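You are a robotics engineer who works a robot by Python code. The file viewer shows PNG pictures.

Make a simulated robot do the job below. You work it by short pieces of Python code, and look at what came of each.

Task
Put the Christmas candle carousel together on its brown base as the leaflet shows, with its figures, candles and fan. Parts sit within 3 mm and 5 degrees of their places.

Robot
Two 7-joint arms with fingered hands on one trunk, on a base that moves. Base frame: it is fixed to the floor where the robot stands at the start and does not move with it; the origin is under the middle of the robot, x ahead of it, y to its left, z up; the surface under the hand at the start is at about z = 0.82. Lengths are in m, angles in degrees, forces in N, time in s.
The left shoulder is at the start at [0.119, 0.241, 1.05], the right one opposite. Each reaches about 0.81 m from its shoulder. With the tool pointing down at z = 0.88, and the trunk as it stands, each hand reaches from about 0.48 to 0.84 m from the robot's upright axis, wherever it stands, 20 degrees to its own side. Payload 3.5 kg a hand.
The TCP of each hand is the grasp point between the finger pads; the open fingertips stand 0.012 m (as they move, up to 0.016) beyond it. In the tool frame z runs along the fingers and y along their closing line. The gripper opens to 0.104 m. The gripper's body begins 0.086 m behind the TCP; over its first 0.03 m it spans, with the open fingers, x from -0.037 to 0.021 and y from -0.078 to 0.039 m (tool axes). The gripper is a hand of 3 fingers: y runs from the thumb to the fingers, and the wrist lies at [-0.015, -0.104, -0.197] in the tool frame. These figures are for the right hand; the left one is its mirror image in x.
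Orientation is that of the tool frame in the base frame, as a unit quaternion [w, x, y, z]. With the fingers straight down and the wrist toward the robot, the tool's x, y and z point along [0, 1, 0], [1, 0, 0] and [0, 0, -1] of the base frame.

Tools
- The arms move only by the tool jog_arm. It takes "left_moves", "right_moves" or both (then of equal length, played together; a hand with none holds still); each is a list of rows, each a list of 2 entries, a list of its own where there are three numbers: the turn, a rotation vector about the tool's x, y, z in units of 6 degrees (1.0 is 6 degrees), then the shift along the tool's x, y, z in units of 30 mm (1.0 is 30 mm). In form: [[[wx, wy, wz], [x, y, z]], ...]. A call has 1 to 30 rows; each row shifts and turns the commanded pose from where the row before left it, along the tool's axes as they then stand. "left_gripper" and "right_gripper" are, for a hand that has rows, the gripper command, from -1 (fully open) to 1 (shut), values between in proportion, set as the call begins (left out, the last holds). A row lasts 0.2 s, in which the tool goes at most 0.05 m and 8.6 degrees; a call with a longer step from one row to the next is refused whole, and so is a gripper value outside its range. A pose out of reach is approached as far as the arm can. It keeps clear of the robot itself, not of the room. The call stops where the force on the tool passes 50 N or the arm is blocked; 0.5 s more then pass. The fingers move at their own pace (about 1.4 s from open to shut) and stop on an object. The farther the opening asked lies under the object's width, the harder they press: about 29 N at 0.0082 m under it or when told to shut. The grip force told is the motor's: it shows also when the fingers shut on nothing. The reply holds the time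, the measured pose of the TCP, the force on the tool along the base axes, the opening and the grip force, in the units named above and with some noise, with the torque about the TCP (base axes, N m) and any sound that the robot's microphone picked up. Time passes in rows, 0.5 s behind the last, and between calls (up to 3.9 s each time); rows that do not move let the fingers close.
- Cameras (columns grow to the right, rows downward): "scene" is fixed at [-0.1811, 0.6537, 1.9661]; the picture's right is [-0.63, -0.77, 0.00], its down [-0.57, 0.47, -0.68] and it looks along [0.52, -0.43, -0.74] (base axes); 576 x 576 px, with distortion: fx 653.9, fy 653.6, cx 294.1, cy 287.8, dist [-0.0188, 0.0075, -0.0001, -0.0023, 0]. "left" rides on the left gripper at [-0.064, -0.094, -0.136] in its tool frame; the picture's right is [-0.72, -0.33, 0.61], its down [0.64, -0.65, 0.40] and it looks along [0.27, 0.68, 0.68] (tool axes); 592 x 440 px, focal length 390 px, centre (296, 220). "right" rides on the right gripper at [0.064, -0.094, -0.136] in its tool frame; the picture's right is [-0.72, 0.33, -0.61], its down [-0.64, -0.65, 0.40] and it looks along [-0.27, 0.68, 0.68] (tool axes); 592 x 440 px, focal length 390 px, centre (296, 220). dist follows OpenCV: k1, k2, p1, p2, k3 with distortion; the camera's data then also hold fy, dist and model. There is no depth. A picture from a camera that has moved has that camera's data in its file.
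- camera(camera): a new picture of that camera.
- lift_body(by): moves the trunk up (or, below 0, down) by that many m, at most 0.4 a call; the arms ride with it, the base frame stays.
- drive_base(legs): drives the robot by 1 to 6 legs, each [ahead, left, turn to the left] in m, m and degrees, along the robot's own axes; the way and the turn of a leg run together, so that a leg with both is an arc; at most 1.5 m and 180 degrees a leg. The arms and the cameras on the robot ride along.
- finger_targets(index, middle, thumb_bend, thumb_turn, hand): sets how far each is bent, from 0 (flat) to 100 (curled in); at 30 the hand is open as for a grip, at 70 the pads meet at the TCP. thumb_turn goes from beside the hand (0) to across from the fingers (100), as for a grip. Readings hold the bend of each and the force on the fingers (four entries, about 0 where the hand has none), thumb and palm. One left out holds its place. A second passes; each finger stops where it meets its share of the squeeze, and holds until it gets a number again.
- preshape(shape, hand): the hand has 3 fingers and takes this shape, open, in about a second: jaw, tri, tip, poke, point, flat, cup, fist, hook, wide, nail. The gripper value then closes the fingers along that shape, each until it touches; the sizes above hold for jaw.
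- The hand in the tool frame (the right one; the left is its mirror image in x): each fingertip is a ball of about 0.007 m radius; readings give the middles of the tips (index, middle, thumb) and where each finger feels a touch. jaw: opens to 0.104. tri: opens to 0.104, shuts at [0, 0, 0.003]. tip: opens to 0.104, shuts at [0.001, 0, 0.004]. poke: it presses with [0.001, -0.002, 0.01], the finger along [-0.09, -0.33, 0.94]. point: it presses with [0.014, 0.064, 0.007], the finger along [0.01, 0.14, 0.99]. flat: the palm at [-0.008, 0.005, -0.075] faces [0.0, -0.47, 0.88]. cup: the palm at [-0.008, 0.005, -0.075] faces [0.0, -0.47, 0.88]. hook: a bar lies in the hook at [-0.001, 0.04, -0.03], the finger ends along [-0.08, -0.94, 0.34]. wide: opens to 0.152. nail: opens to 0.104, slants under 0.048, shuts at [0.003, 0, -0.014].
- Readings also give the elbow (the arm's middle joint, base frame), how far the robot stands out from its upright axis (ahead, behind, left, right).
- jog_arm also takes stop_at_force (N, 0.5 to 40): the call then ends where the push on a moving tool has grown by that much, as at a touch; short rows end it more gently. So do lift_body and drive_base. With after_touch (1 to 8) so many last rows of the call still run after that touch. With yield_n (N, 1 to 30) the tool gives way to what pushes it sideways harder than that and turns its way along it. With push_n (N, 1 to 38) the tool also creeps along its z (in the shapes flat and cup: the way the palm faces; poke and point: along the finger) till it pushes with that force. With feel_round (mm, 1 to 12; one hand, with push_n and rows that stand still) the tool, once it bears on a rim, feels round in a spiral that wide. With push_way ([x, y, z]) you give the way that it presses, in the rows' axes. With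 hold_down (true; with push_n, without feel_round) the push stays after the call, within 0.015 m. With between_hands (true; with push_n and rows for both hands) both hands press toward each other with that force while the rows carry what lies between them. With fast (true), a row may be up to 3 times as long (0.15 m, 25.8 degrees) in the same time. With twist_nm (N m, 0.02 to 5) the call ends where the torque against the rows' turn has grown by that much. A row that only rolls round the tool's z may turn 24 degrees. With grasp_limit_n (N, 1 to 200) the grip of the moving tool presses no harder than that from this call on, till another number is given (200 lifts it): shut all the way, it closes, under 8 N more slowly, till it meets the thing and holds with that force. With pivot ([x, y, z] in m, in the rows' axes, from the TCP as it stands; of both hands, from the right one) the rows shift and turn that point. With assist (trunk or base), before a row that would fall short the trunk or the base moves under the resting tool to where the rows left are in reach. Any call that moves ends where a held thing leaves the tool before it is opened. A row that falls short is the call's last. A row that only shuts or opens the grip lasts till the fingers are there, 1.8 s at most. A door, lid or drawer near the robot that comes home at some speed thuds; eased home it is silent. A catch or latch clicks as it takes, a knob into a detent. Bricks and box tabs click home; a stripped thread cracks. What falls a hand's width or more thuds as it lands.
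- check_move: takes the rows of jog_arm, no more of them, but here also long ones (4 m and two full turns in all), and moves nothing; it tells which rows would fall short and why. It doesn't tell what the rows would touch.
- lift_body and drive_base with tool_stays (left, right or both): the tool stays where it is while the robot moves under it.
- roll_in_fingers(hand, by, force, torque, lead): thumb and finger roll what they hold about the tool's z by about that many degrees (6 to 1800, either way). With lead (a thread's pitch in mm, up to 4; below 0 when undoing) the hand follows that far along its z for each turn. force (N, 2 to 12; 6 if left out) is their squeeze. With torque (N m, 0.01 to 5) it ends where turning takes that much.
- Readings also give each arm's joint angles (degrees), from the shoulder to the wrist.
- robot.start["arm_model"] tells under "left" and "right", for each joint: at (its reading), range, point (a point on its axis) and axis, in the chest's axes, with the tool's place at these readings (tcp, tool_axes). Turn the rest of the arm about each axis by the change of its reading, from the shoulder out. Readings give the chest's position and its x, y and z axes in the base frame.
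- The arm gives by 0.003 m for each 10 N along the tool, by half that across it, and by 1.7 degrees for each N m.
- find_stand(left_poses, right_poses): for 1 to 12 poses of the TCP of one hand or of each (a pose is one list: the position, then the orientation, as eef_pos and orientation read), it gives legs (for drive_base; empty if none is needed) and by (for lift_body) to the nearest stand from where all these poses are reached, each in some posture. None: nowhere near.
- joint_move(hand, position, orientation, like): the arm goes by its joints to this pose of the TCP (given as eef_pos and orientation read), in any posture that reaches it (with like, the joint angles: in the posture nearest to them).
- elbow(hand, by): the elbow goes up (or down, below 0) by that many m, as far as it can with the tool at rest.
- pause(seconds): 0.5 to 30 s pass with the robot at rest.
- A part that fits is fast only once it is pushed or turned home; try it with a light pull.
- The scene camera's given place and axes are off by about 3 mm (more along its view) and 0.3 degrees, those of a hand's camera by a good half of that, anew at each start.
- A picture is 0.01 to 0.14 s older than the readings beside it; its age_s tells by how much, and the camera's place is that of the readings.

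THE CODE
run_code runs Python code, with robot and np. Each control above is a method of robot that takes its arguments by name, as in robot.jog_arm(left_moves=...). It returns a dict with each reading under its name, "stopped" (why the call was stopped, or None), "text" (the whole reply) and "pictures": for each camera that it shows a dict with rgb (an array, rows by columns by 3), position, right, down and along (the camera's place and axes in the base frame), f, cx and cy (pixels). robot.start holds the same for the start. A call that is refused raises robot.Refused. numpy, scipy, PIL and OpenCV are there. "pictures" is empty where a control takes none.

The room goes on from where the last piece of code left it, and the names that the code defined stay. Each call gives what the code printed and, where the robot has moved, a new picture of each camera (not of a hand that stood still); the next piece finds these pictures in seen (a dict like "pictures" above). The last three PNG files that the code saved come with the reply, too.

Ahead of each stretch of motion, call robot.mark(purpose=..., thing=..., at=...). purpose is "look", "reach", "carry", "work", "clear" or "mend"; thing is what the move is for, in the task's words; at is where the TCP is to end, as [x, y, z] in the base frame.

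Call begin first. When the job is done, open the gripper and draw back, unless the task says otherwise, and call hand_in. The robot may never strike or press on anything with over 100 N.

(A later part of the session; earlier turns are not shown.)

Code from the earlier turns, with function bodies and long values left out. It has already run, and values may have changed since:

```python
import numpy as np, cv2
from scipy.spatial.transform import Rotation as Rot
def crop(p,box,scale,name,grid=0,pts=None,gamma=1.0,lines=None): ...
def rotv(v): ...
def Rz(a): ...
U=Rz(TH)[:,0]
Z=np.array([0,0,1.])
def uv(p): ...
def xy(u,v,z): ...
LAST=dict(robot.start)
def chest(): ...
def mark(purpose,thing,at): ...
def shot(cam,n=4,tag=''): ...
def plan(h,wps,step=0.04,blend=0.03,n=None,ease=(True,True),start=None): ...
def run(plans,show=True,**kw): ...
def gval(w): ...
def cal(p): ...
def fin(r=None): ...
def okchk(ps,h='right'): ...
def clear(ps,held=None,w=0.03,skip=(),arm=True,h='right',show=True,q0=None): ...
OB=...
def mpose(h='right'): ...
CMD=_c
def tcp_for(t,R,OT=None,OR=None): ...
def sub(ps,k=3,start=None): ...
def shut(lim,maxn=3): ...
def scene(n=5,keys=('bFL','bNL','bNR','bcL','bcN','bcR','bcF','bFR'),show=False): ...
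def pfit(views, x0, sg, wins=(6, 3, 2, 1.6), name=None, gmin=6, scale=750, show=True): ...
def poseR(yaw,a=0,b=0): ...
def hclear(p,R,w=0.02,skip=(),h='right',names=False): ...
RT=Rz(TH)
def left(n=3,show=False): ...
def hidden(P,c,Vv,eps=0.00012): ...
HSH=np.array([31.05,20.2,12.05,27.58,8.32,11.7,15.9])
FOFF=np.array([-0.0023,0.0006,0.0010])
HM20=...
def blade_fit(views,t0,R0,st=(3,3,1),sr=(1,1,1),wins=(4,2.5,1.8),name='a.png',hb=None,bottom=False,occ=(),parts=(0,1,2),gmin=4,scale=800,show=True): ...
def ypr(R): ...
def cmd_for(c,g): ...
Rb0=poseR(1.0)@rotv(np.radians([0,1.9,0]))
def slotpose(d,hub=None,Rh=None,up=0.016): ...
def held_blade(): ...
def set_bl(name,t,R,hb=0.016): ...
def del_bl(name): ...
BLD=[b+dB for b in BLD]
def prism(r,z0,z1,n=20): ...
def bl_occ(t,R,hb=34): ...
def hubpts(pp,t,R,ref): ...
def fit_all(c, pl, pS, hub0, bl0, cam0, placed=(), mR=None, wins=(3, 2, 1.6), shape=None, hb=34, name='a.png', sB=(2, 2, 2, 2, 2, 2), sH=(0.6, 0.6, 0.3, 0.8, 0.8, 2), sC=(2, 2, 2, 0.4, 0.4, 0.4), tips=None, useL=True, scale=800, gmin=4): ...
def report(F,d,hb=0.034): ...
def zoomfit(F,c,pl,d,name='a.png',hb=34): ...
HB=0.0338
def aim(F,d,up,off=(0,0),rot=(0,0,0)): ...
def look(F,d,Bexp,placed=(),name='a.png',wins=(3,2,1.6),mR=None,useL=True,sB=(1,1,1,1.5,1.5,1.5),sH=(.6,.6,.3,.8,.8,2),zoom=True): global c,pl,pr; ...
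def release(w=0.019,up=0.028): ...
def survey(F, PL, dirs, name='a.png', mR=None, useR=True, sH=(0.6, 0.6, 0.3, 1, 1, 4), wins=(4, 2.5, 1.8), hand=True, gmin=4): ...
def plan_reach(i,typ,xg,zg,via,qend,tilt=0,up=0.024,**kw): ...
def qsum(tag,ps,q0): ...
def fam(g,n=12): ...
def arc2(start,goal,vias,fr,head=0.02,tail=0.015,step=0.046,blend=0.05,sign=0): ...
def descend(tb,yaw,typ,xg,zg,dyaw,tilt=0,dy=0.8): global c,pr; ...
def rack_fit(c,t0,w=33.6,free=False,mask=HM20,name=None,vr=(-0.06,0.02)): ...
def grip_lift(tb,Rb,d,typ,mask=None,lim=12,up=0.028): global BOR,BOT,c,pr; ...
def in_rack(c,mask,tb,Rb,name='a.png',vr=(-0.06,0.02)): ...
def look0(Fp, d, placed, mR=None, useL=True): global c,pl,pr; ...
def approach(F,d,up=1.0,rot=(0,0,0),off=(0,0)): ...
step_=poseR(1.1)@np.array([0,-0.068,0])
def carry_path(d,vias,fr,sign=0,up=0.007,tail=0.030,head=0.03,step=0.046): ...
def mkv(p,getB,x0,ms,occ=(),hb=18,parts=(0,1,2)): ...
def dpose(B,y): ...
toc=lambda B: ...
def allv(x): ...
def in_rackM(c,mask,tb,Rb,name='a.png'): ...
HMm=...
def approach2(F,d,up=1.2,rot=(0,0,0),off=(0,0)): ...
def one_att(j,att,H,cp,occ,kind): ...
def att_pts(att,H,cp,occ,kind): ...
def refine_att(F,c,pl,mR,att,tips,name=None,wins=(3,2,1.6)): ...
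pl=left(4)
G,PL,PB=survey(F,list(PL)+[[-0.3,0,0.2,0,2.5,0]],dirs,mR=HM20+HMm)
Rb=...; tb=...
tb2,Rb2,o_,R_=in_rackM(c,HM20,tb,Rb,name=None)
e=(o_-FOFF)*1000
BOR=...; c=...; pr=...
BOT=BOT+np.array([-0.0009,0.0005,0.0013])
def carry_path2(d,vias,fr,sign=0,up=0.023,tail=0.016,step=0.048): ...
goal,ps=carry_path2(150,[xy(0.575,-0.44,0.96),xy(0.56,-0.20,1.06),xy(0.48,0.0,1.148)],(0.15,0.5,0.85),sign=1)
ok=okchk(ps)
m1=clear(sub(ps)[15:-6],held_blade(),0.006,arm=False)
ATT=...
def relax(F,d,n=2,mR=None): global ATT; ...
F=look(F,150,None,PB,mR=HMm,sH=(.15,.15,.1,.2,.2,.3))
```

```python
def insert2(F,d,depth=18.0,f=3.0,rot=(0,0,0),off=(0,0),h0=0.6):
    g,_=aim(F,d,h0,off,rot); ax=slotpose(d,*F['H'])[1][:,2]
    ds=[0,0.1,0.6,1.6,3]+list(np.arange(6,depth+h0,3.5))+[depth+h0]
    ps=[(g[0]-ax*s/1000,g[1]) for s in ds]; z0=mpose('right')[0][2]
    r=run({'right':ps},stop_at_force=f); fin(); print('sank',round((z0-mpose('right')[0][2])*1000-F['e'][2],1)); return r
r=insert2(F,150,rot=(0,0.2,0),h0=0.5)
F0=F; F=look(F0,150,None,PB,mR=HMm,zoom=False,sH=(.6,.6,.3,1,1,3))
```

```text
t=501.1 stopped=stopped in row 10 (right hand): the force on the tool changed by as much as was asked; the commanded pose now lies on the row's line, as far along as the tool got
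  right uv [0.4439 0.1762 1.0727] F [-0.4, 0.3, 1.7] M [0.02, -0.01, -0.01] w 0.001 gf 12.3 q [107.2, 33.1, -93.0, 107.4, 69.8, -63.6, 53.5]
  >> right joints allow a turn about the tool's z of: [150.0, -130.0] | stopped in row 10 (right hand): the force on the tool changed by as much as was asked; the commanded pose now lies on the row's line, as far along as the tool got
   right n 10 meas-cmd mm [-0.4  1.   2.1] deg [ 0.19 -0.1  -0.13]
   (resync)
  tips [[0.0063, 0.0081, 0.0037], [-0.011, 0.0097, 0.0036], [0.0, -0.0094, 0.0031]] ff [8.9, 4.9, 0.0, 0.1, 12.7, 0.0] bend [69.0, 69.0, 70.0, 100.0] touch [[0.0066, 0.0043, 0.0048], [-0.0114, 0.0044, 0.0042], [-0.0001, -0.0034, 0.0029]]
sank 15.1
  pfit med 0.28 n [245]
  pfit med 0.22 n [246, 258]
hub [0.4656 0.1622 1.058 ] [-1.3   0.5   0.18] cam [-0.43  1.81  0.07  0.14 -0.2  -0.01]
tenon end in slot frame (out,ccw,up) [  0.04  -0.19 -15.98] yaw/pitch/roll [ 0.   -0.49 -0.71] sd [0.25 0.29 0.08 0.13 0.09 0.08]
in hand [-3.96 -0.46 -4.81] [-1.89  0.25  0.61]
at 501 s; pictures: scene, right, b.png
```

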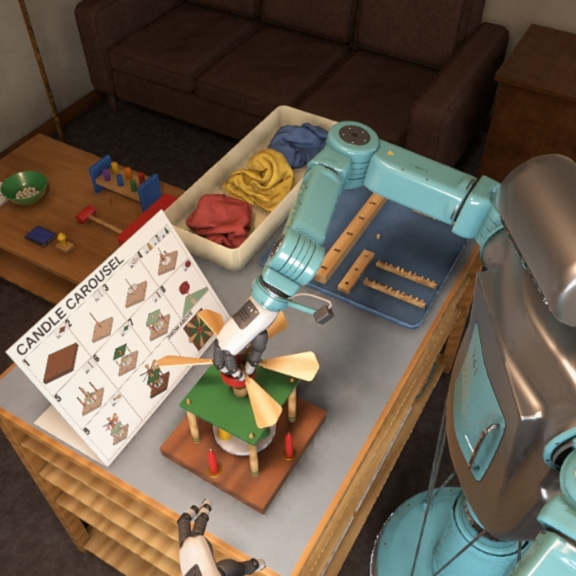

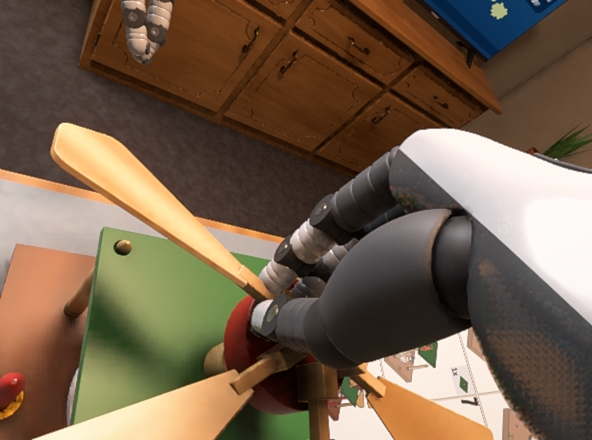

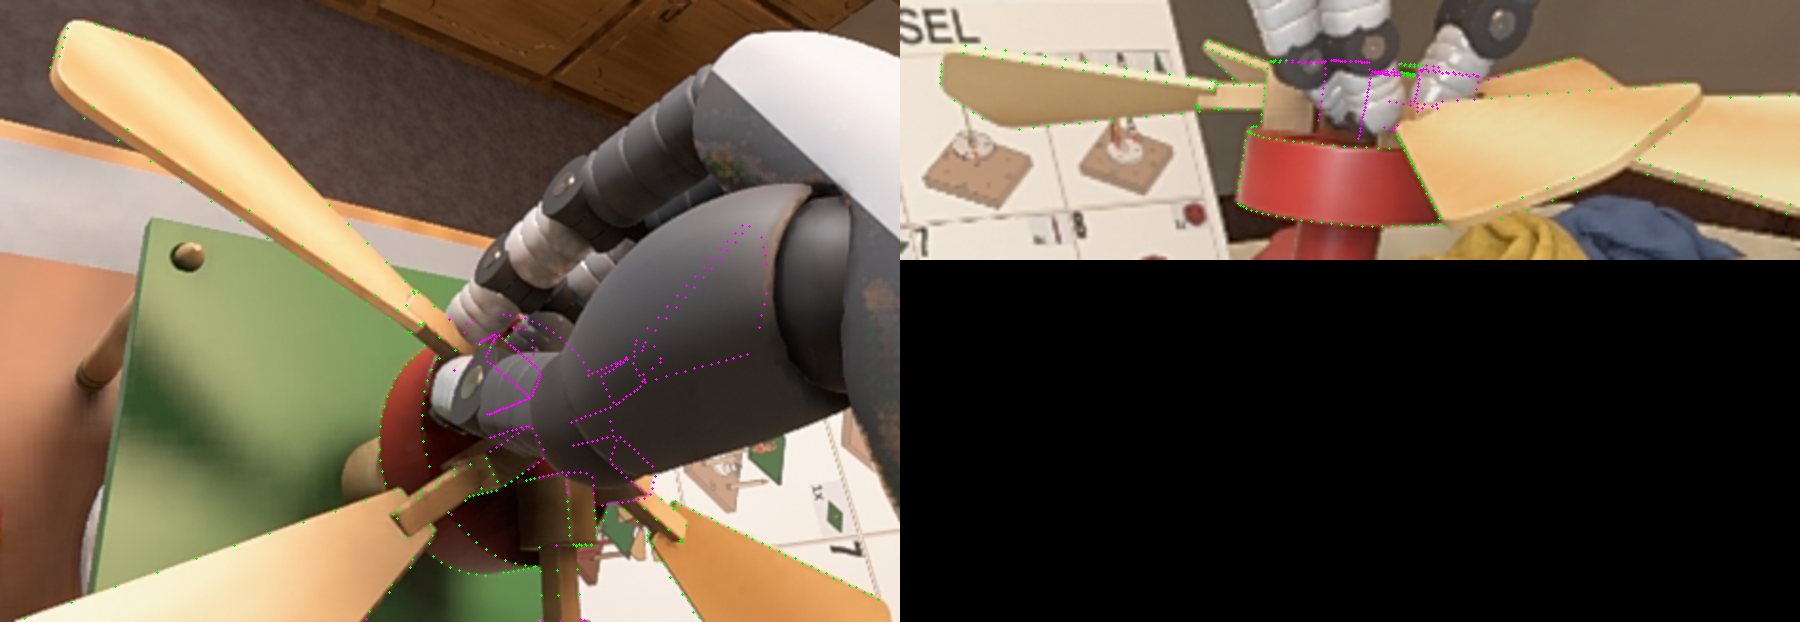

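```python
r=release(0.012,0.029)
pr=shot('right',4); c=cal(pr); pl=left(4); pS=scene(5)
dirs=[-90,-30,30,-150,150]
G,PL,PB=survey(F,list(PL)+[[-0.3,0,0.0,0,2.5,0]],dirs,mR=HM20+HMm)
crop(pl,(370,10,592,150),5,'b.png',gamma=0.8)
```

```text
t=503.3 stopped=None
  right uv [0.4435 0.1769 1.1025] F [0.0, -0.3, -0.3] M [-0.04, 0.02, 0.0] w 0.0109 gf 0.0 q [109.7, 32.9, -90.7, 106.2, 73.8, -66.0, 51.4]
  >> right joints allow a turn about the tool's z of: [150.0, -120.0]
   right n 5 meas-cmd mm [-0.1 -0.1  0.3] deg [ 0.22 -0.03 -0.13]
  tips [[0.0061, 0.0136, 0.0042], [-0.0117, 0.0124, 0.0046], [-0.0006, -0.014, 0.003]] ff [0.0, 0.0, 0.0, 0.0, 0.0, 0.0] bend [64.0, 65.0, 66.0, 100.0] touch None
  pfit med 0.24 n [290, 544, 245]
hub [0.4648 0.1616 1.0578] [-1.86  0.76  2.07] cam [ 0.82 -0.23 -0.14 -0.4  -0.59 -0.41]
 blade -90 out,ccw,up [-1.    0.53 -1.32] yaw,pitch,roll [ 0.1   0.5  -1.44]
 blade -30 out,ccw,up [-0.35 -0.06  0.87] yaw,pitch,roll [ 0.5   1.9  -0.78]
 blade 30 out,ccw,up [-0.35  0.14  0.52] yaw,pitch,roll [ 0.93  2.45 -1.13]
 blade -150 out,ccw,up [-0.11 -1.61  0.26] yaw,pitch,roll [1.42 2.48 1.2 ]
 blade 150 out,ccw,up [0.15 0.01 0.17] yaw,pitch,roll [ 0.87  3.11 -0.31]
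at 503 s; pictures: scene, right, a.png, b.png
```

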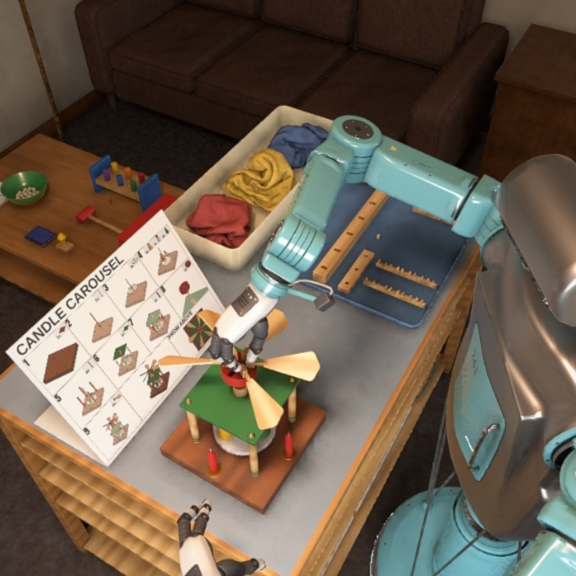

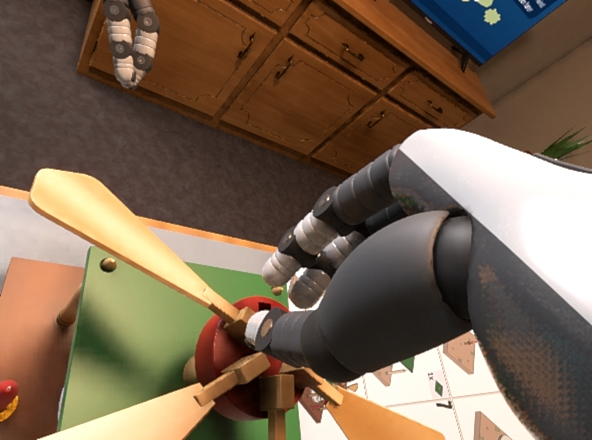

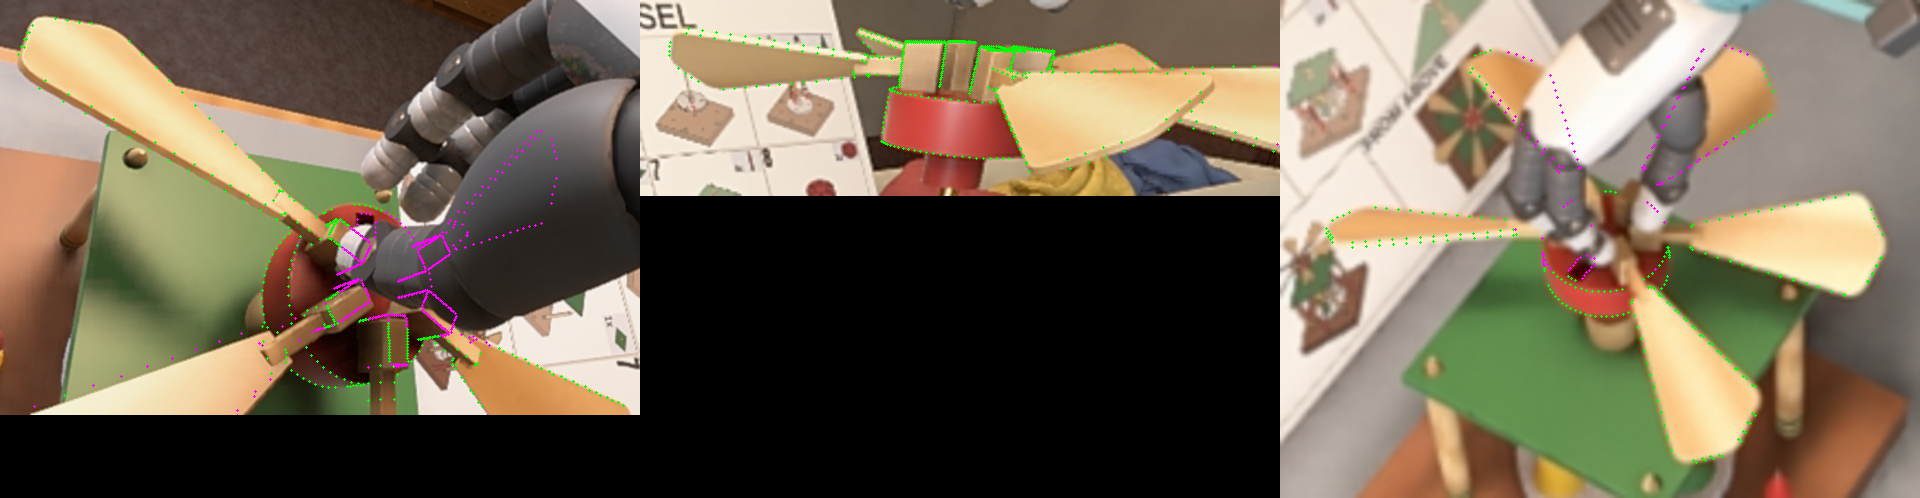

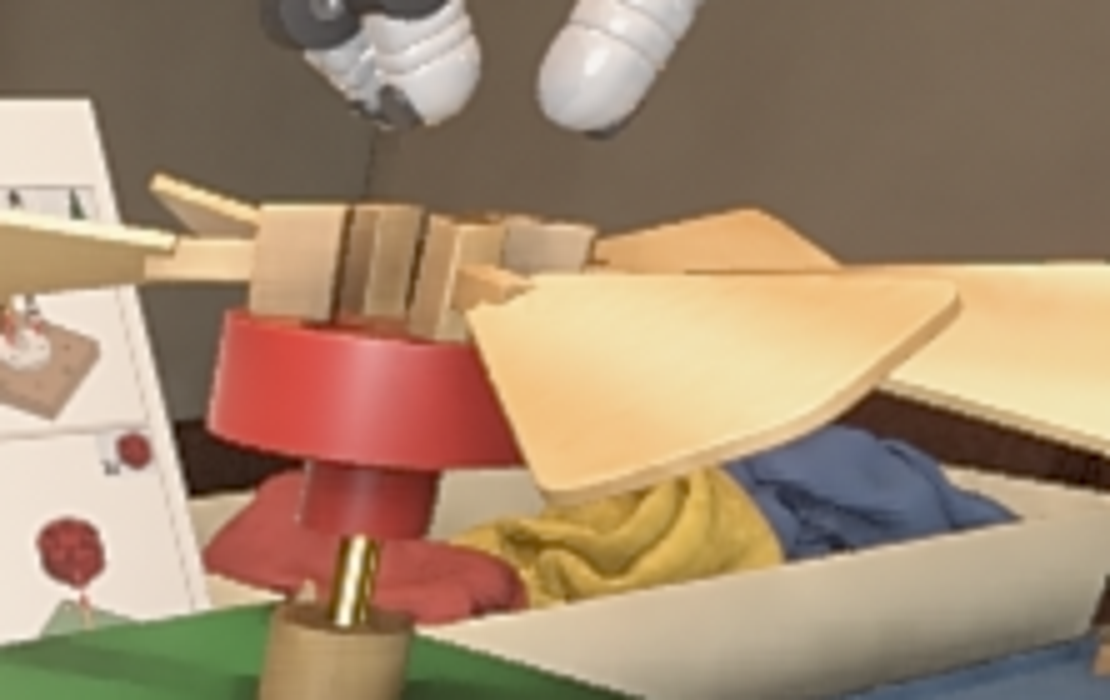

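```python
PL0=[[-0.3,-0.1,0.1,0.2,2.8,0.9],[-0.1,0,0.3,0.2,2.5,1.3],[-0.15,0,0.3,0.1,2.1,-0.6],[-0.3,-0.2,0,0,3.0,-1.0],[-0.3,0,0,0,2.6,0]]
Fq=dict(F); Fq['H']=(xy(0.465,0.162,1.058),RT@Rot.from_euler('ZYX',[-1.2,0.9,0.9],degrees=True).as_matrix())
G,PL,PB=survey(Fq,PL0,dirs,useR=False,name=None,sH=(.6,.6,.3,.7,.7,2))
def reg_right(G,PB,c,mR,wins=(9,5,3,2)):
    H=G['H']; att=[(H[1].T@(t-H[0]),H[1].T@R) for t,R in PB]; hubS=prism(HSH[0]/1000,-HSH[1]/1000,0)@H[1].T+H[0]
    PA,TA=att_pts(att,H,c['position'],[hubS],'R'); ref=H[1].T@(c['position']-H[0]); P1,T1=hubpts(c,*H,ref); ok=np.ones(len(P1),bool)
    for B in PB:
        for o in bl_occ(*B,18): ok&=~hidden(P1,c['position'],o,-0.001)
    P=np.vstack([P1[ok],PA@H[1].T+H[0]]); T=np.vstack([T1[ok],TA@H[1].T])
    def fn(x,p): Q=rotv(np.radians(xy(*x[3:]))); return p,(P-H[0])@Q.T+H[0]+xy(*x[:3])/1000,T@Q.T
    x,sd=pfit([(c,fn,mR)],np.r_[0.3,1.8,-0.3,0,0,0],[2,2,2,.6,.6,.6],wins=wins,gmin=4); print('cam',x.round(2)); return x
G['cam']=reg_right(G,PB,c,HM20+HMm)
G,PL,PB=survey(G,PL,dirs,mR=HM20+HMm,wins=(2.5,1.8),sH=(.6,.6,.3,.7,.7,2))
```

```text
pfit med 0.19 n [510, 246]
hub [0.4643 0.162  1.058 ] [-1.3   0.55  1.85] cam [-0.43  1.81  0.07  0.14 -0.2  -0.01]
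 blade -90 out,ccw,up [-0.36 -0.08 -1.74] yaw,pitch,roll [ 0.33  0.84 -0.11]
 blade -30 out,ccw,up [-0.21 -0.02  0.58] yaw,pitch,roll [ 0.17  2.09 -0.48]
 blade 30 out,ccw,up [-0.25  0.12  0.33] yaw,pitch,roll [-0.13  2.48 -1.02]
 blade -150 out,ccw,up [-0.55 -0.4   0.1 ] yaw,pitch,roll [ 0.12  2.57 -0.21]
 blade 150 out,ccw,up [-0.44  0.03  0.07] yaw,pitch,roll [0.28 2.88 0.05]
  pfit med 0.43 n [280]
cam [ 1.16 -0.94  0.26  0.06  0.38  0.02]
  pfit med 0.24 n [363, 517, 246]
hub [0.4644 0.1619 1.0578] [-1.3   0.62  2.14] cam [ 1.41 -0.63 -0.23  0.04  0.01  0.08]
 blade -90 out,ccw,up [-0.08  0.34  0.05] yaw,pitch,roll [0.34 1.74 1.66]
 blade -30 out,ccw,up [-0.33 -0.21  0.79] yaw,pitch,roll [-0.08  2.05 -0.64]
 blade 30 out,ccw,up [-0.29  0.26  0.42] yaw,pitch,roll [-0.2   2.56 -1.36]
 blade -150 out,ccw,up [-0.24 -0.49  0.23] yaw,pitch,roll [ 0.25  2.57 -0.09]
 blade 150 out,ccw,up [ 0.01 -0.28  0.17] yaw,pitch,roll [0.34 3.04 0.09]
at 503 s; pictures: a.png
```

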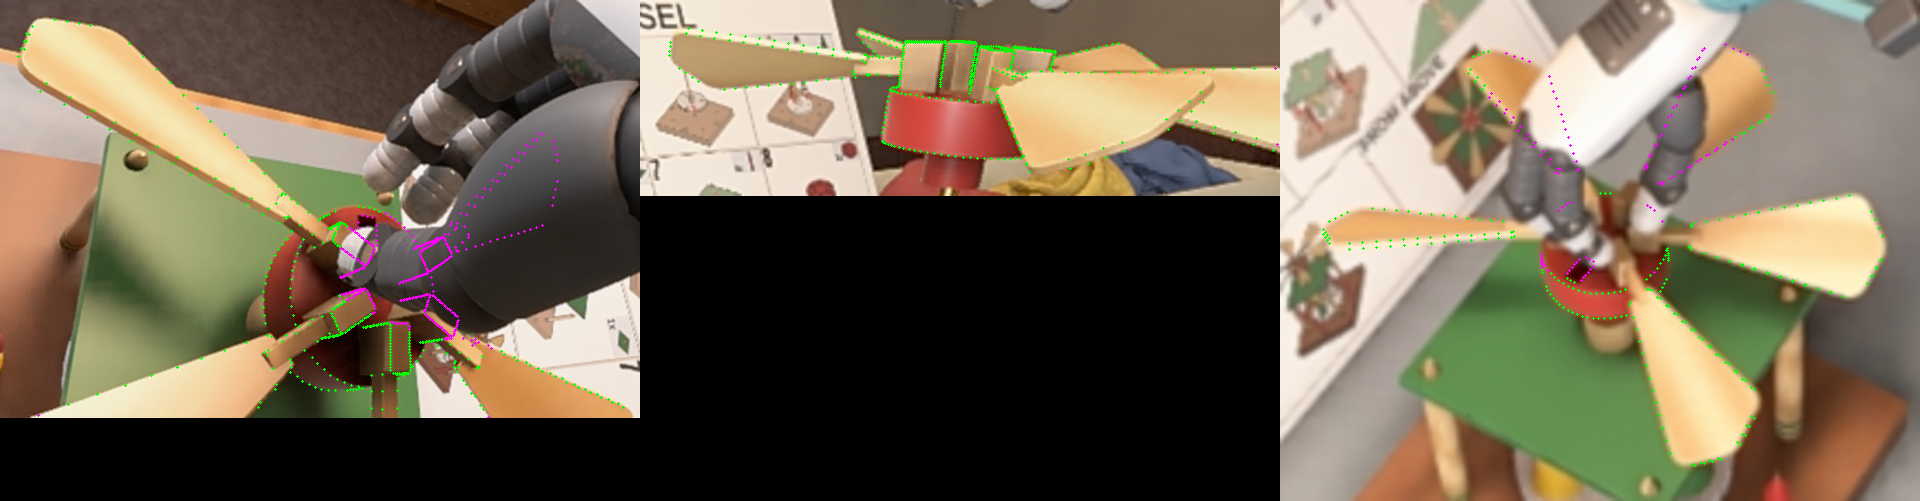

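```python
HUBP,HUBR=G['H']
for i,B in enumerate(PB): set_bl('f%d'%i,*B,hb=0.018)
BLD[5]=xy(0.5486,-0.5643,0.869)+step_; set_bl('bl5',BLD[5],Rb0,hb=0.018)
def bgripL(t,R,xg,zg,tilt,lean,dyaw=0,dy=0):
    Rt=R@Rz(dyaw)@rotv(np.radians([-lean,0,0]))@rotv(np.radians([0,tilt,0]))@np.diag([1,-1,-1.])
    return (t+R@np.array([xg,dy,zg])/1000-Rt@(np.array([0,0,0.003])+FOFF),Rt)
RbM=poseR(1.2)@rotv(np.radians([0,1.2,0]))
q0=np.array(LAST['right_joint angles'],float); ch=chest()
print(OB['crack'],uv(OB['crack'][1]))
for tilt in (0,10,14):
    gB=bgripL(BLD[5],RbM,11.2,-6.3,tilt,3,1); hv=(gB[0]+Z*0.023,gB[1])
    ps=arc2(CMD['right'],hv,[xy(0.49,0.02,1.117),xy(0.565,-0.2,1.0),xy(0.57,-0.50,0.935)],(0.25,0.5,0.85),head=0.012,tail=0.022,blend=0.04,sign=-1,step=0.048)
    q1=qsum('to rack %d'%tilt,ps+[gB],q0); print(hclear(*gB,w=0.019,skip=('bl5','bl5k','bl5s','brack'),names=True))
    g=bgripL(*slotpose(90,up=HB+0.023),11.2,-6.3,tilt,3,1); g2=bgripL(*slotpose(90,up=0.018),11.2,-6.3,tilt,3,1)
    ps=arc2(hv,g,[xy(0.575,-0.5,0.96),xy(0.56,-0.22,1.06),xy(0.49,0.0,1.148)],(0.15,0.5,0.85),head=0.02,tail=0.016,blend=0.04,sign=1,step=0.048)
    q2=qsum('   to hub',ps,q1); qsum('   insert',[g2],q2)
```

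```text
('b', array([ 0.8133, -0.4619,  0.834 ]), array([[ 0.9415, -0.3371,  0.    ],
       [ 0.3371,  0.9415,  0.    ],
       [ 0.    ,  0.    ,  1.    ]]), array([0.08 , 0.015, 0.009])) [ 0.61  -0.709  0.834]
to rack 0 n 23 J2max 108.0 dq 11.0 margin 11.0 J4 minJ6 67.0 err 0.0001 self 0.124 [ 103.   99. -129.   70.   57.  -67.  109.]
(np.float64(0.018476629360046737), 'tray')
   to hub n 21 J2max 106.0 dq 9.0 margin 0.0 J6 minJ6 76.0 err 0.0001 self 0.084 [ 113.   12.  -94.   90.   68. -101.  107.]
   insert n 1 J2max 12.0 dq 4.0 margin 16.0 J6 minJ6 99.0 err 0.0000 self 0.086 [110.  12. -96.  91.  65. -99. 110.]
to rack 10 n 23 J2max 102.0 dq 12.0 margin 15.0 J4 minJ6 68.0 err 0.0001 self 0.124 [  97.   89. -130.   58.   69.  -69.   99.]
(np.float64(0.018059792948949605), 'tray')
   to hub n 21 J2max 99.0 dq 10.0 margin 0.0 J6 minJ6 80.0 err 0.0001 self 0.067 [ 119.    4. -102.   79.   77. -101.  100.]
   insert n 1 J2max 4.0 dq 4.0 margin 16.0 J6 minJ6 99.0 err 0.0000 self 0.068 [ 115.    4. -104.   81.   74.  -99.  104.]
to rack 14 n 23 J2max 99.0 dq 13.0 margin 17.0 J4 minJ6 68.0 err 0.0000 self 0.124 [  93.   84. -129.   51.   75.  -70.   95.]
(np.float64(0.017887790055177544), 'tray')
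   to hub n 21 J2max 96.0 dq 15.0 margin 0.0 J6 minJ6 80.0 err 0.0001 self 0.059 [ 120.    1. -106.   75.   80. -101.   97.]
   insert n 1 J2max 0.0 dq 4.0 margin 17.0 J6 minJ6 98.0 err 0.0000 self 0.060 [ 117.    0. -108.   76.   78.  -98.  101.]
at 503 s; pictures: none, as the robot has not moved
```

```python
gB=bgripL(BLD[5],RbM,11.2,-6.3,10,3,1); hv=(gB[0]+Z*0.024,gB[1])
ps=arc2(CMD['right'],hv,[xy(0.49,0.02,1.119),xy(0.565,-0.2,1.0),xy(0.57,-0.50,0.935)],(0.25,0.5,0.85),head=0.012,tail=0.022,blend=0.04,sign=-1,step=0.048)
ok=okchk(ps); m1=clear(sub(ps)[3:-6],None,0.02,arm=False); m2=clear(ps,None,0.02)
if ok and m1>0.015:
    mark('reach','blade',gB[0])
    r=run({'right':ps},right_gripper=gval(0.019)); fin()
    pr=shot('right',3); c=cal(pr)
    tb,Rb=blade_fit([(c,HM20)],BLD[5],RbM,st=(2,2,1),wins=(10,6,3,2),hb=17,name=None,parts=(1,2))
    tb,Rb,o_,R_=in_rackM(c,HM20,tb,Rb)
```

```text
clear: hand-f3 24@2, hand-f0 25@5, hand-f2k 26@0, hand-f3k 26@0, hand-f1k 26@2, hand-f4k 26@0
clear: hand-bl5 7@21, hand-bl5k 15@21, hand-bl5s 20@21, hand-brack 24@21, hand-f3 24@1, hand-f0 25@2
t=508.2 stopped=None
  right uv [ 0.5638 -0.6319  0.8907] F [-0.4, 0.2, 0.9] M [-0.03, -0.01, -0.01] w 0.0163 gf 0.0 q [93.6, 92.8, -117.7, 61.1, 63.8, -75.4, 96.9]
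  >> right joints allow a turn about the tool's z of: [30.0, -100.0]
   right n 22 meas-cmd mm [ 0.2 -1.6  0.9] deg [-0.07  0.02  0.04]
  tips [[0.006, 0.0173, 0.005], [-0.0113, 0.0166, 0.0039], [0.0002, -0.0172, 0.0026]] ff [0.1, 0.0, 0.0, 0.1, 0.0, 0.0] bend [62.0, 63.0, 64.0, 100.0] touch None
  pfit med 0.09 n [67]
blade [ 0.5497 -0.6319  0.8689] yaw/pitch/roll [ 1.19  1.33 -0.19] sd [0.06 0.2  0.28 0.14 0.25 0.18]
  pfit med 0.04 n [39]
rack [ 0.5476 -0.6319  0.8498] yaw 1.18 w 33.6 sd [0.26 0.35 0.15 0.01] height under tcp 41.0
  pfit med 0.10 n [80]
blade [ 0.5497 -0.6318  0.8691] yaw/pitch/roll [ 1.16  1.34 -0.16] sd [0.06 0.11 0.14 0.14 0.23 0.17]
in hand [-7.96 -2.95 23.03] [-1.13 -9.76  3.15]
at 508 s; pictures: scene, right, a.png
```

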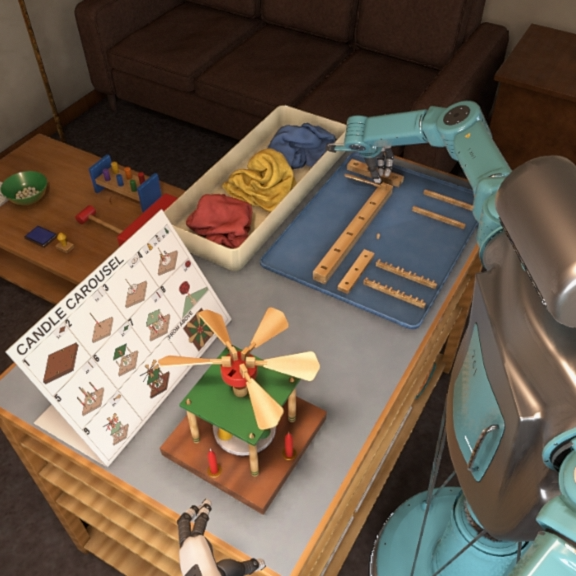

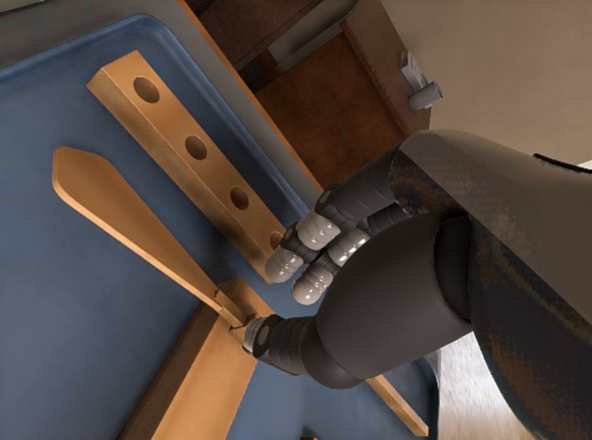

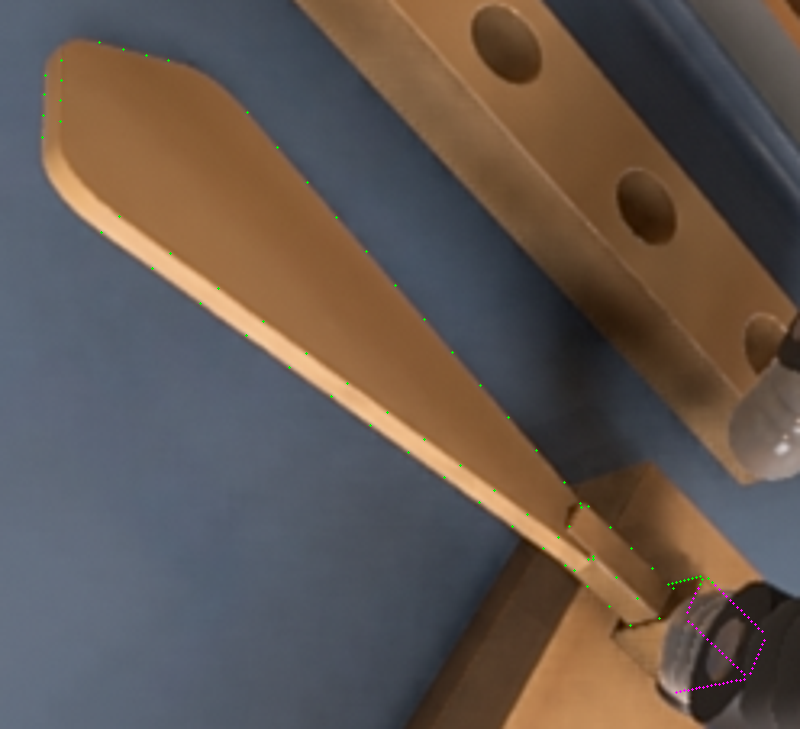

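```python
g=bgripL(tb,RbM,11.2,-6.3,10,3,1,dy=-0.3); gc=cmd_for(c,g); print((uv(gc[0]-CMD['right'][0])*1000).round(1))
ps=plan('right',[(gc[0]+Z*0.014,gc[1]),gc],step=0.007,blend=0.006)
r=run({'right':ps},stop_at_force=1.5); fin(); pr=shot('right',3); c=cal(pr)
tb2,Rb2,o_,R_=in_rackM(c,HM20,tb,Rb)
def tips_in_blade(o,R): 
    T=(np.array(LAST['right_fingertips'])+FOFF-o)@R*1000; print('tips (index,middle,thumb) in blade frame\n',T.round(1)); return T
_=tips_in_blade(o_,R_)
crop(pr,(200,220,360,360),6.5,'b.png',gamma=0.7)
```

```text
[ -0.7   1.4 -24.8]
t=510.3 stopped=stopped in row 6 (right hand): the force on the tool changed by as much as was asked; the commanded pose now lies on the row's line, as far along as the tool got
  right uv [ 0.5653 -0.6304  0.8668] F [-0.5, -0.4, 0.6] M [0.04, -0.01, -0.02] w 0.0164 gf 0.2 q [89.5, 89.5, -121.2, 58.3, 68.3, -70.2, 99.3]
  >> right joints allow a turn about the tool's z of: [20.0, -100.0] | stopped in row 6 (right hand): the force on the tool changed by as much as was asked; the commanded pose now lies on the row's line, as far along as the tool got
   right n 6 meas-cmd mm [ 1.4 -1.1  1. ] deg [-0.25 -0.06  0.21]
   (resync)
  tips [[0.006, 0.0173, 0.005], [-0.0113, 0.0166, 0.0039], [0.0002, -0.0172, 0.0026]] ff [0.1, 0.0, 0.1, 0.0, 0.4, 0.0] bend [62.0, 63.0, 64.0, 100.0] touch [None, None, [0.0041, -0.0209, 0.0133]]
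  pfit med 0.07 n [39]
rack [ 0.5491 -0.6318  0.851 ] yaw 1.11 w 33.6 sd [0.28 0.3  0.16 0.01] height under tcp 15.89
  pfit med 0.11 n [90]
blade [ 0.5516 -0.6323  0.87  ] yaw/pitch/roll [ 0.8   1.81 -0.41] sd [0.08 0.13 0.14 0.13 0.25 0.21]
in hand [-13.2    0.07  -1.14] [-1.6  -9.27  3.02]
tips (index,middle,thumb) in blade frame
 [[ 18.4 -17.1  -8.3]
 [  1.5 -16.7  -4.5]
 [ 12.1  17.3  -6.7]]
at 510 s; pictures: scene, right, a.png, b.png
```

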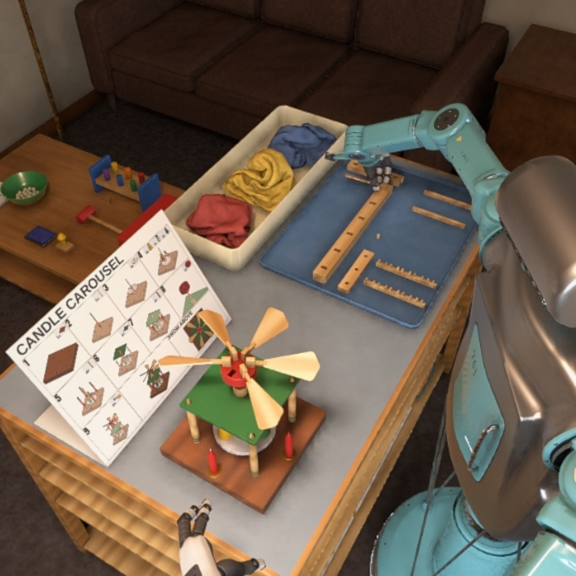

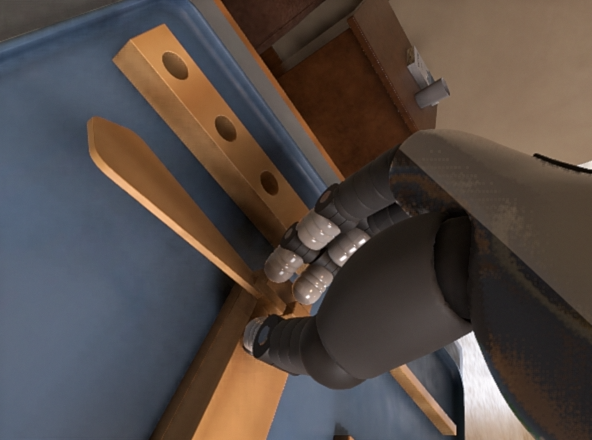

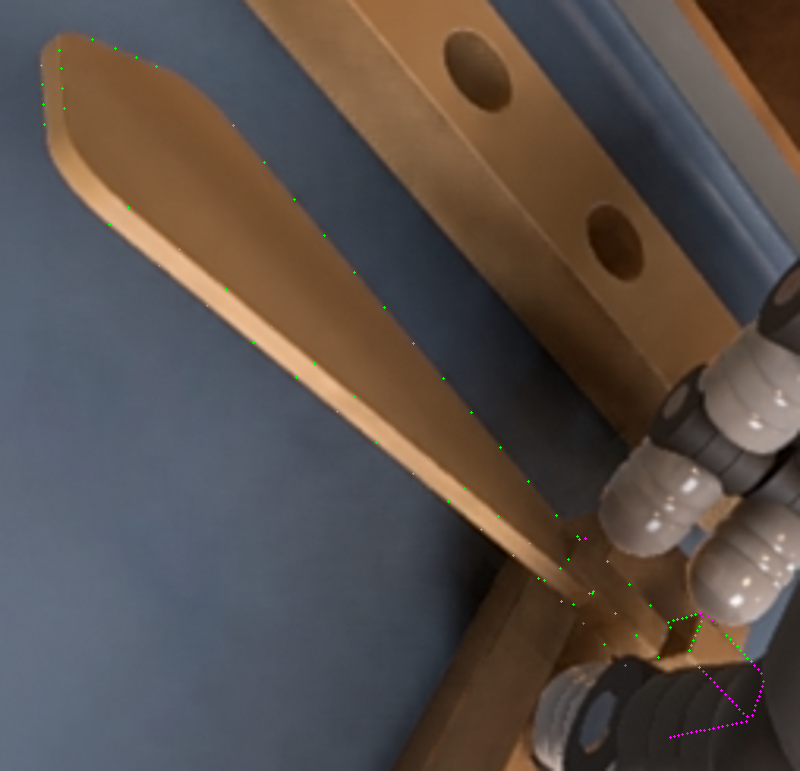

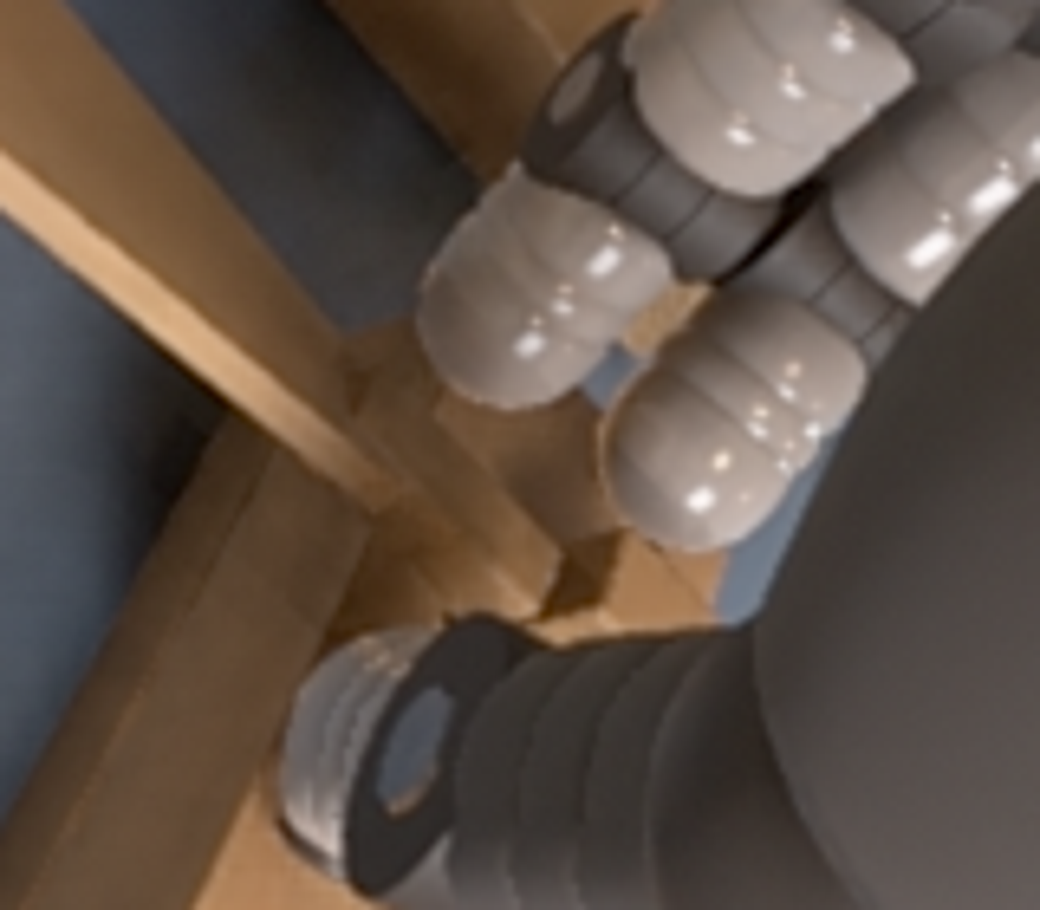

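```python
p0,R0=CMD['right']; g=(p0-U*0.0011+Z*0.0001,R0)
r=run({'right':[g]},stop_at_force=3); fin(); pr=shot('right',3); c=cal(pr)
tb2,Rb2,o_,R_=in_rackM(c,HM20,tb2,Rb2,name=None); T=tips_in_blade(o_,R_)
if 16.3<T[0,0]<18.0 and T[2,2]<-6.0:
    shut(12); pr=shot('right',3); c=cal(pr); tb3,Rb3,BOT,BOR=in_rackM(c,HMm,tb2,Rb2); tips_in_blade(BOT,BOR)
crop(pr,(200,220,360,360),6.5,'b.png',gamma=0.7)
```

```text
t=510.8 stopped=None
  right uv [ 0.5625 -0.6305  0.866 ] F [-0.7, 0.0, 0.2] M [-0.04, 0.03, -0.01] w 0.0164 gf 0.1 q [89.6, 89.9, -121.0, 59.0, 67.9, -70.5, 99.6]
  >> right joints allow a turn about the tool's z of: [30.0, -100.0]
   right n 1 meas-cmd mm [-0.9  0.4 -0.3] deg [-0.24 -0.05  0.19]
  tips [[0.006, 0.0173, 0.005], [-0.0113, 0.0166, 0.0039], [0.0002, -0.0172, 0.0026]] ff [0.0, 0.1, 0.1, 0.0, 0.0, 0.1] bend [62.0, 63.0, 64.0, 100.0] touch None
  pfit med 0.05 n [40]
rack [ 0.5489 -0.6323  0.8511] yaw 1.13 w 33.6 sd [0.26 0.28 0.15 0.01] height under tcp 15.62
  pfit med 0.16 n [93]
blade [ 0.5511 -0.6317  0.8699] yaw/pitch/roll [ 0.56  2.08 -0.42] sd [0.09 0.14 0.14 0.12 0.24 0.21]
in hand [-11.53   0.37  -1.42] [-1.69 -9.08  2.97]
tips (index,middle,thumb) in blade frame
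 [[ 16.8 -16.9  -8.3]
 [ -0.1 -16.5  -4.5]
 [ 10.4  17.6  -6.7]]
t=512.0 stopped=None
  right uv [ 0.5644 -0.6313  0.8651] F [0.3, -1.5, -0.5] M [0.01, -0.04, -0.05] w 0.002 gf 11.9 q [89.6, 89.8, -121.0, 58.9, 67.9, -70.4, 99.6]
  >> right joints allow a turn about the tool's z of: [30.0, -100.0]
   right n 2 meas-cmd mm [ 0.6  0.1 -0.5] deg [-0.12  0.01  0.18]
  tips [[0.0062, 0.0085, 0.005], [-0.0109, 0.0102, 0.0041], [-0.0003, -0.0087, 0.0027]] ff [8.5, 3.3, 0.0, 0.0, 9.9, 0.0] bend [68.0, 68.0, 69.0, 100.0] touch [[0.0061, 0.0035, 0.004], [-0.0106, 0.0042, 0.0042], [0.0003, -0.0028, 0.0043]]
  pfit med 0.04 n [41]
rack [ 0.5487 -0.6317  0.8511] yaw 1.08 w 33.6 sd [0.24 0.27 0.13 0.01] height under tcp 15.51
  pfit med 0.09 n [63]
blade [ 0.5508 -0.6313  0.8699] yaw/pitch/roll [ 1.69  1.62 -1.85] sd [0.07 0.15 0.18 0.13 0.23 0.2 ]
in hand [-11.71  -0.55  -1.57] [-0.58 -9.63  1.37]
tips (index,middle,thumb) in blade frame
 [[ 16.6  -9.1  -9.3]
 [ -0.  -10.9  -5.5]
 [ 10.5   8.1  -6.3]]
at 512 s; pictures: scene, right, a.png, b.png
```

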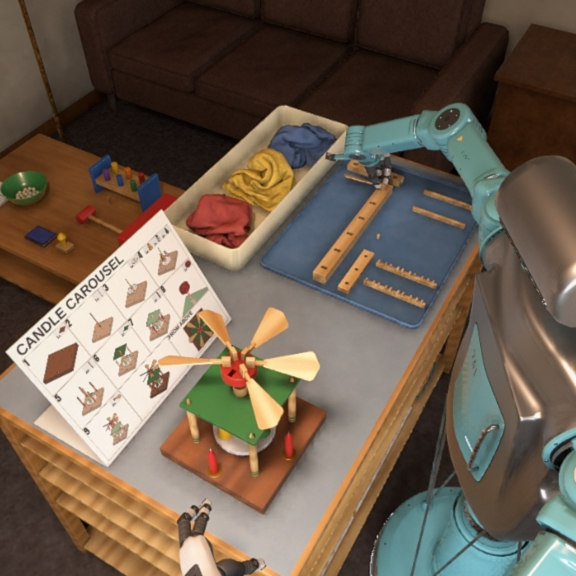

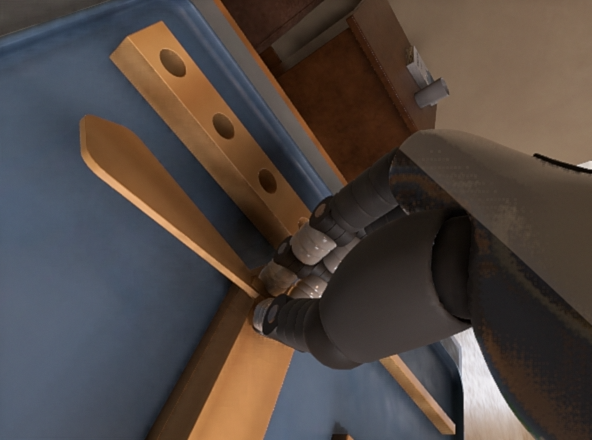

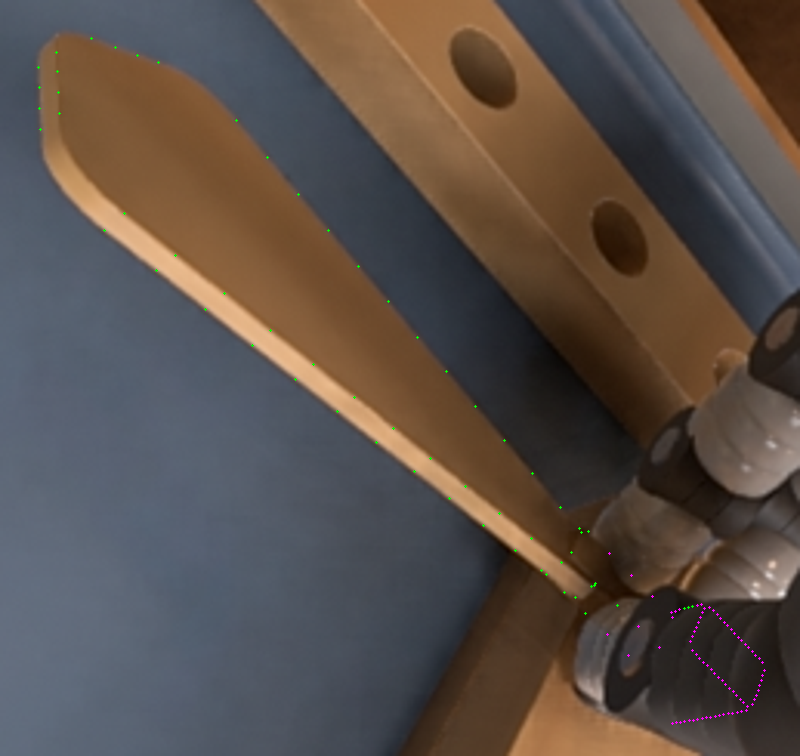

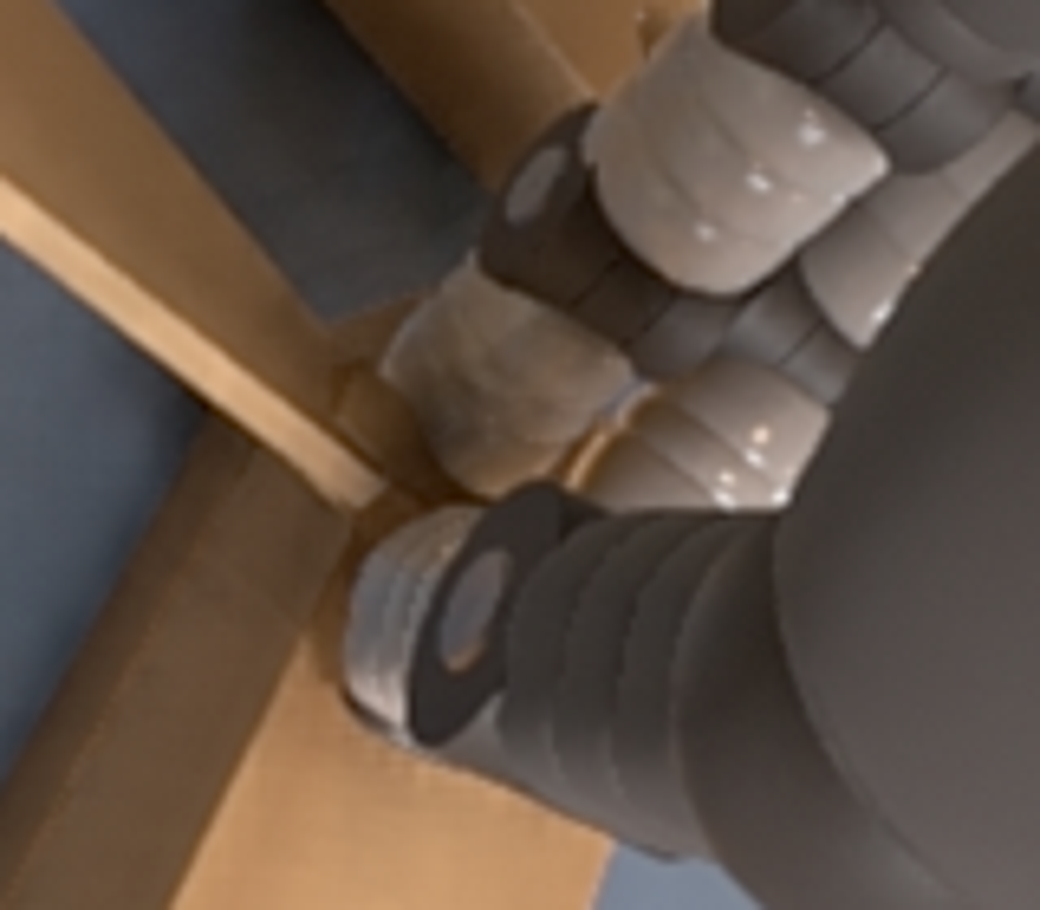

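```python
print({k:LAST[k] for k in LAST if k.startswith('right')})
print(CMD['right'])
print(BOT,BOR)
OB_backup=dict(OB)
del_bl('bl5')
goal,ps=carry_path2(90,[xy(0.575,-0.5,0.96),xy(0.56,-0.22,1.06),xy(0.49,0.0,1.148)],(0.15,0.5,0.85),sign=1)
print(len(ps))
for p in ps: print(np.round(uv(p[0]),4))
import inspect
```

```text
{'right_eef_pos': [0.7442, -0.4041, 0.8651], 'right_orientation': [0.045, 0.977, 0.188, -0.092], 'right_ft_force': [0.3, -1.5, -0.5], 'right_moment': [0.01, -0.04, -0.05], 'right_gripper_width': 0.002, 'right_finger_force': 11.9, 'right_shape': 'jaw', 'right_bend': [68.0, 68.0, 69.0, 100.0], 'right_finger forces': [8.5, 3.3, 0.0, 0.0, 9.9, 0.0], 'right_fingertips': [[0.0062, 0.0085, 0.005], [-0.0109, 0.0102, 0.0041], [-0.0003, -0.0087, 0.0027]], 'right_joint angles': [89.6, 89.8, -121.0, 58.9, 67.9, -70.4, 99.6], 'right_elbow': [0.4811, -0.3241, 1.194], "right joints allow a turn about the tool's z of": [30.0, -100.0], 'right_touch': [[0.0061, 0.0035, 0.004], [-0.0106, 0.0042, 0.0042], [0.0003, -0.0028, 0.0043]], 'right_mean force': [0.82, -1.03, 0.35]}
(array([ 0.7433, -0.4043,  0.8662]), array([[ 0.9133,  0.3738, -0.1615],
       [ 0.3577, -0.9261, -0.1201],
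       [-0.1944,  0.0519, -0.9795]]))
[-0.014   0.     -0.0006] [[ 0.9859  0.0061 -0.1674]
 [ 0.0099 -0.9997  0.0223]
 [-0.1673 -0.0236 -0.9856]]
25
[ 0.5635 -0.6312  0.8682]
[ 0.5635 -0.6312  0.8742]
[ 0.5635 -0.6312  0.8852]
[ 0.5635 -0.6312  0.8972]
[ 0.5643 -0.6225  0.9117]
[ 0.5673 -0.5879  0.926 ]
[ 0.5711 -0.5442  0.9429]
[ 0.5741 -0.5005  0.9596]
[ 0.5727 -0.4563  0.9756]
[ 0.5703 -0.4121  0.9914]
[ 0.5679 -0.3679  1.0072]
[ 0.5656 -0.3237  1.0229]
[ 0.5632 -0.2796  1.0387]
[ 0.5605 -0.2354  1.0546]
[ 0.5512 -0.1925  1.071 ]
[ 0.5379 -0.1506  1.0877]
[ 0.5246 -0.1088  1.1045]
[ 0.5113 -0.067   1.1212]
[ 0.498  -0.0251  1.1379]
[0.4877 0.0196 1.1457]
[0.4817 0.066  1.1415]
[0.4758 0.1124 1.1369]
[0.47   0.1588 1.1323]
[0.4661 0.1893 1.1268]
[0.4656 0.1934 1.113 ]
at 512 s; pictures: none, as the robot has not moved
```

```python
print(okchk(ps))
qsum('carry',ps,np.array(LAST['right_joint angles']))
print(clear(sub(ps)[15:-6],held_blade(),0.006,arm=False))
print(clear(sub(ps)[15:-6],held_blade(),0.006,arm=True))
pr_=robot.camera(camera='right')
from PIL import Image
Image.fromarray(pr_['pictures']['right']['rgb']).resize((1184,880)).save('a.png')
```

```text
True
carry n 25 J2max 99.0 dq 14.0 margin 0.0 J6 minJ6 71.0 err 0.0030 self 0.067 [ 119.    5. -102.   78.   78. -101.  100.]
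clear: held-f1k 24@53, held-f0k 24@53, held-f0 26@51, held-f3k 27@53, held-f2k 28@53, held-brack 32@0
0.02367684563345872
clear: held-f1k 24@53, held-f0k 24@53, held-f0 26@51, held-f3k 27@53, held-f2k 28@53, held-brack 32@0
0.02367684563345872
at 512 s; pictures: scene, a.png
```

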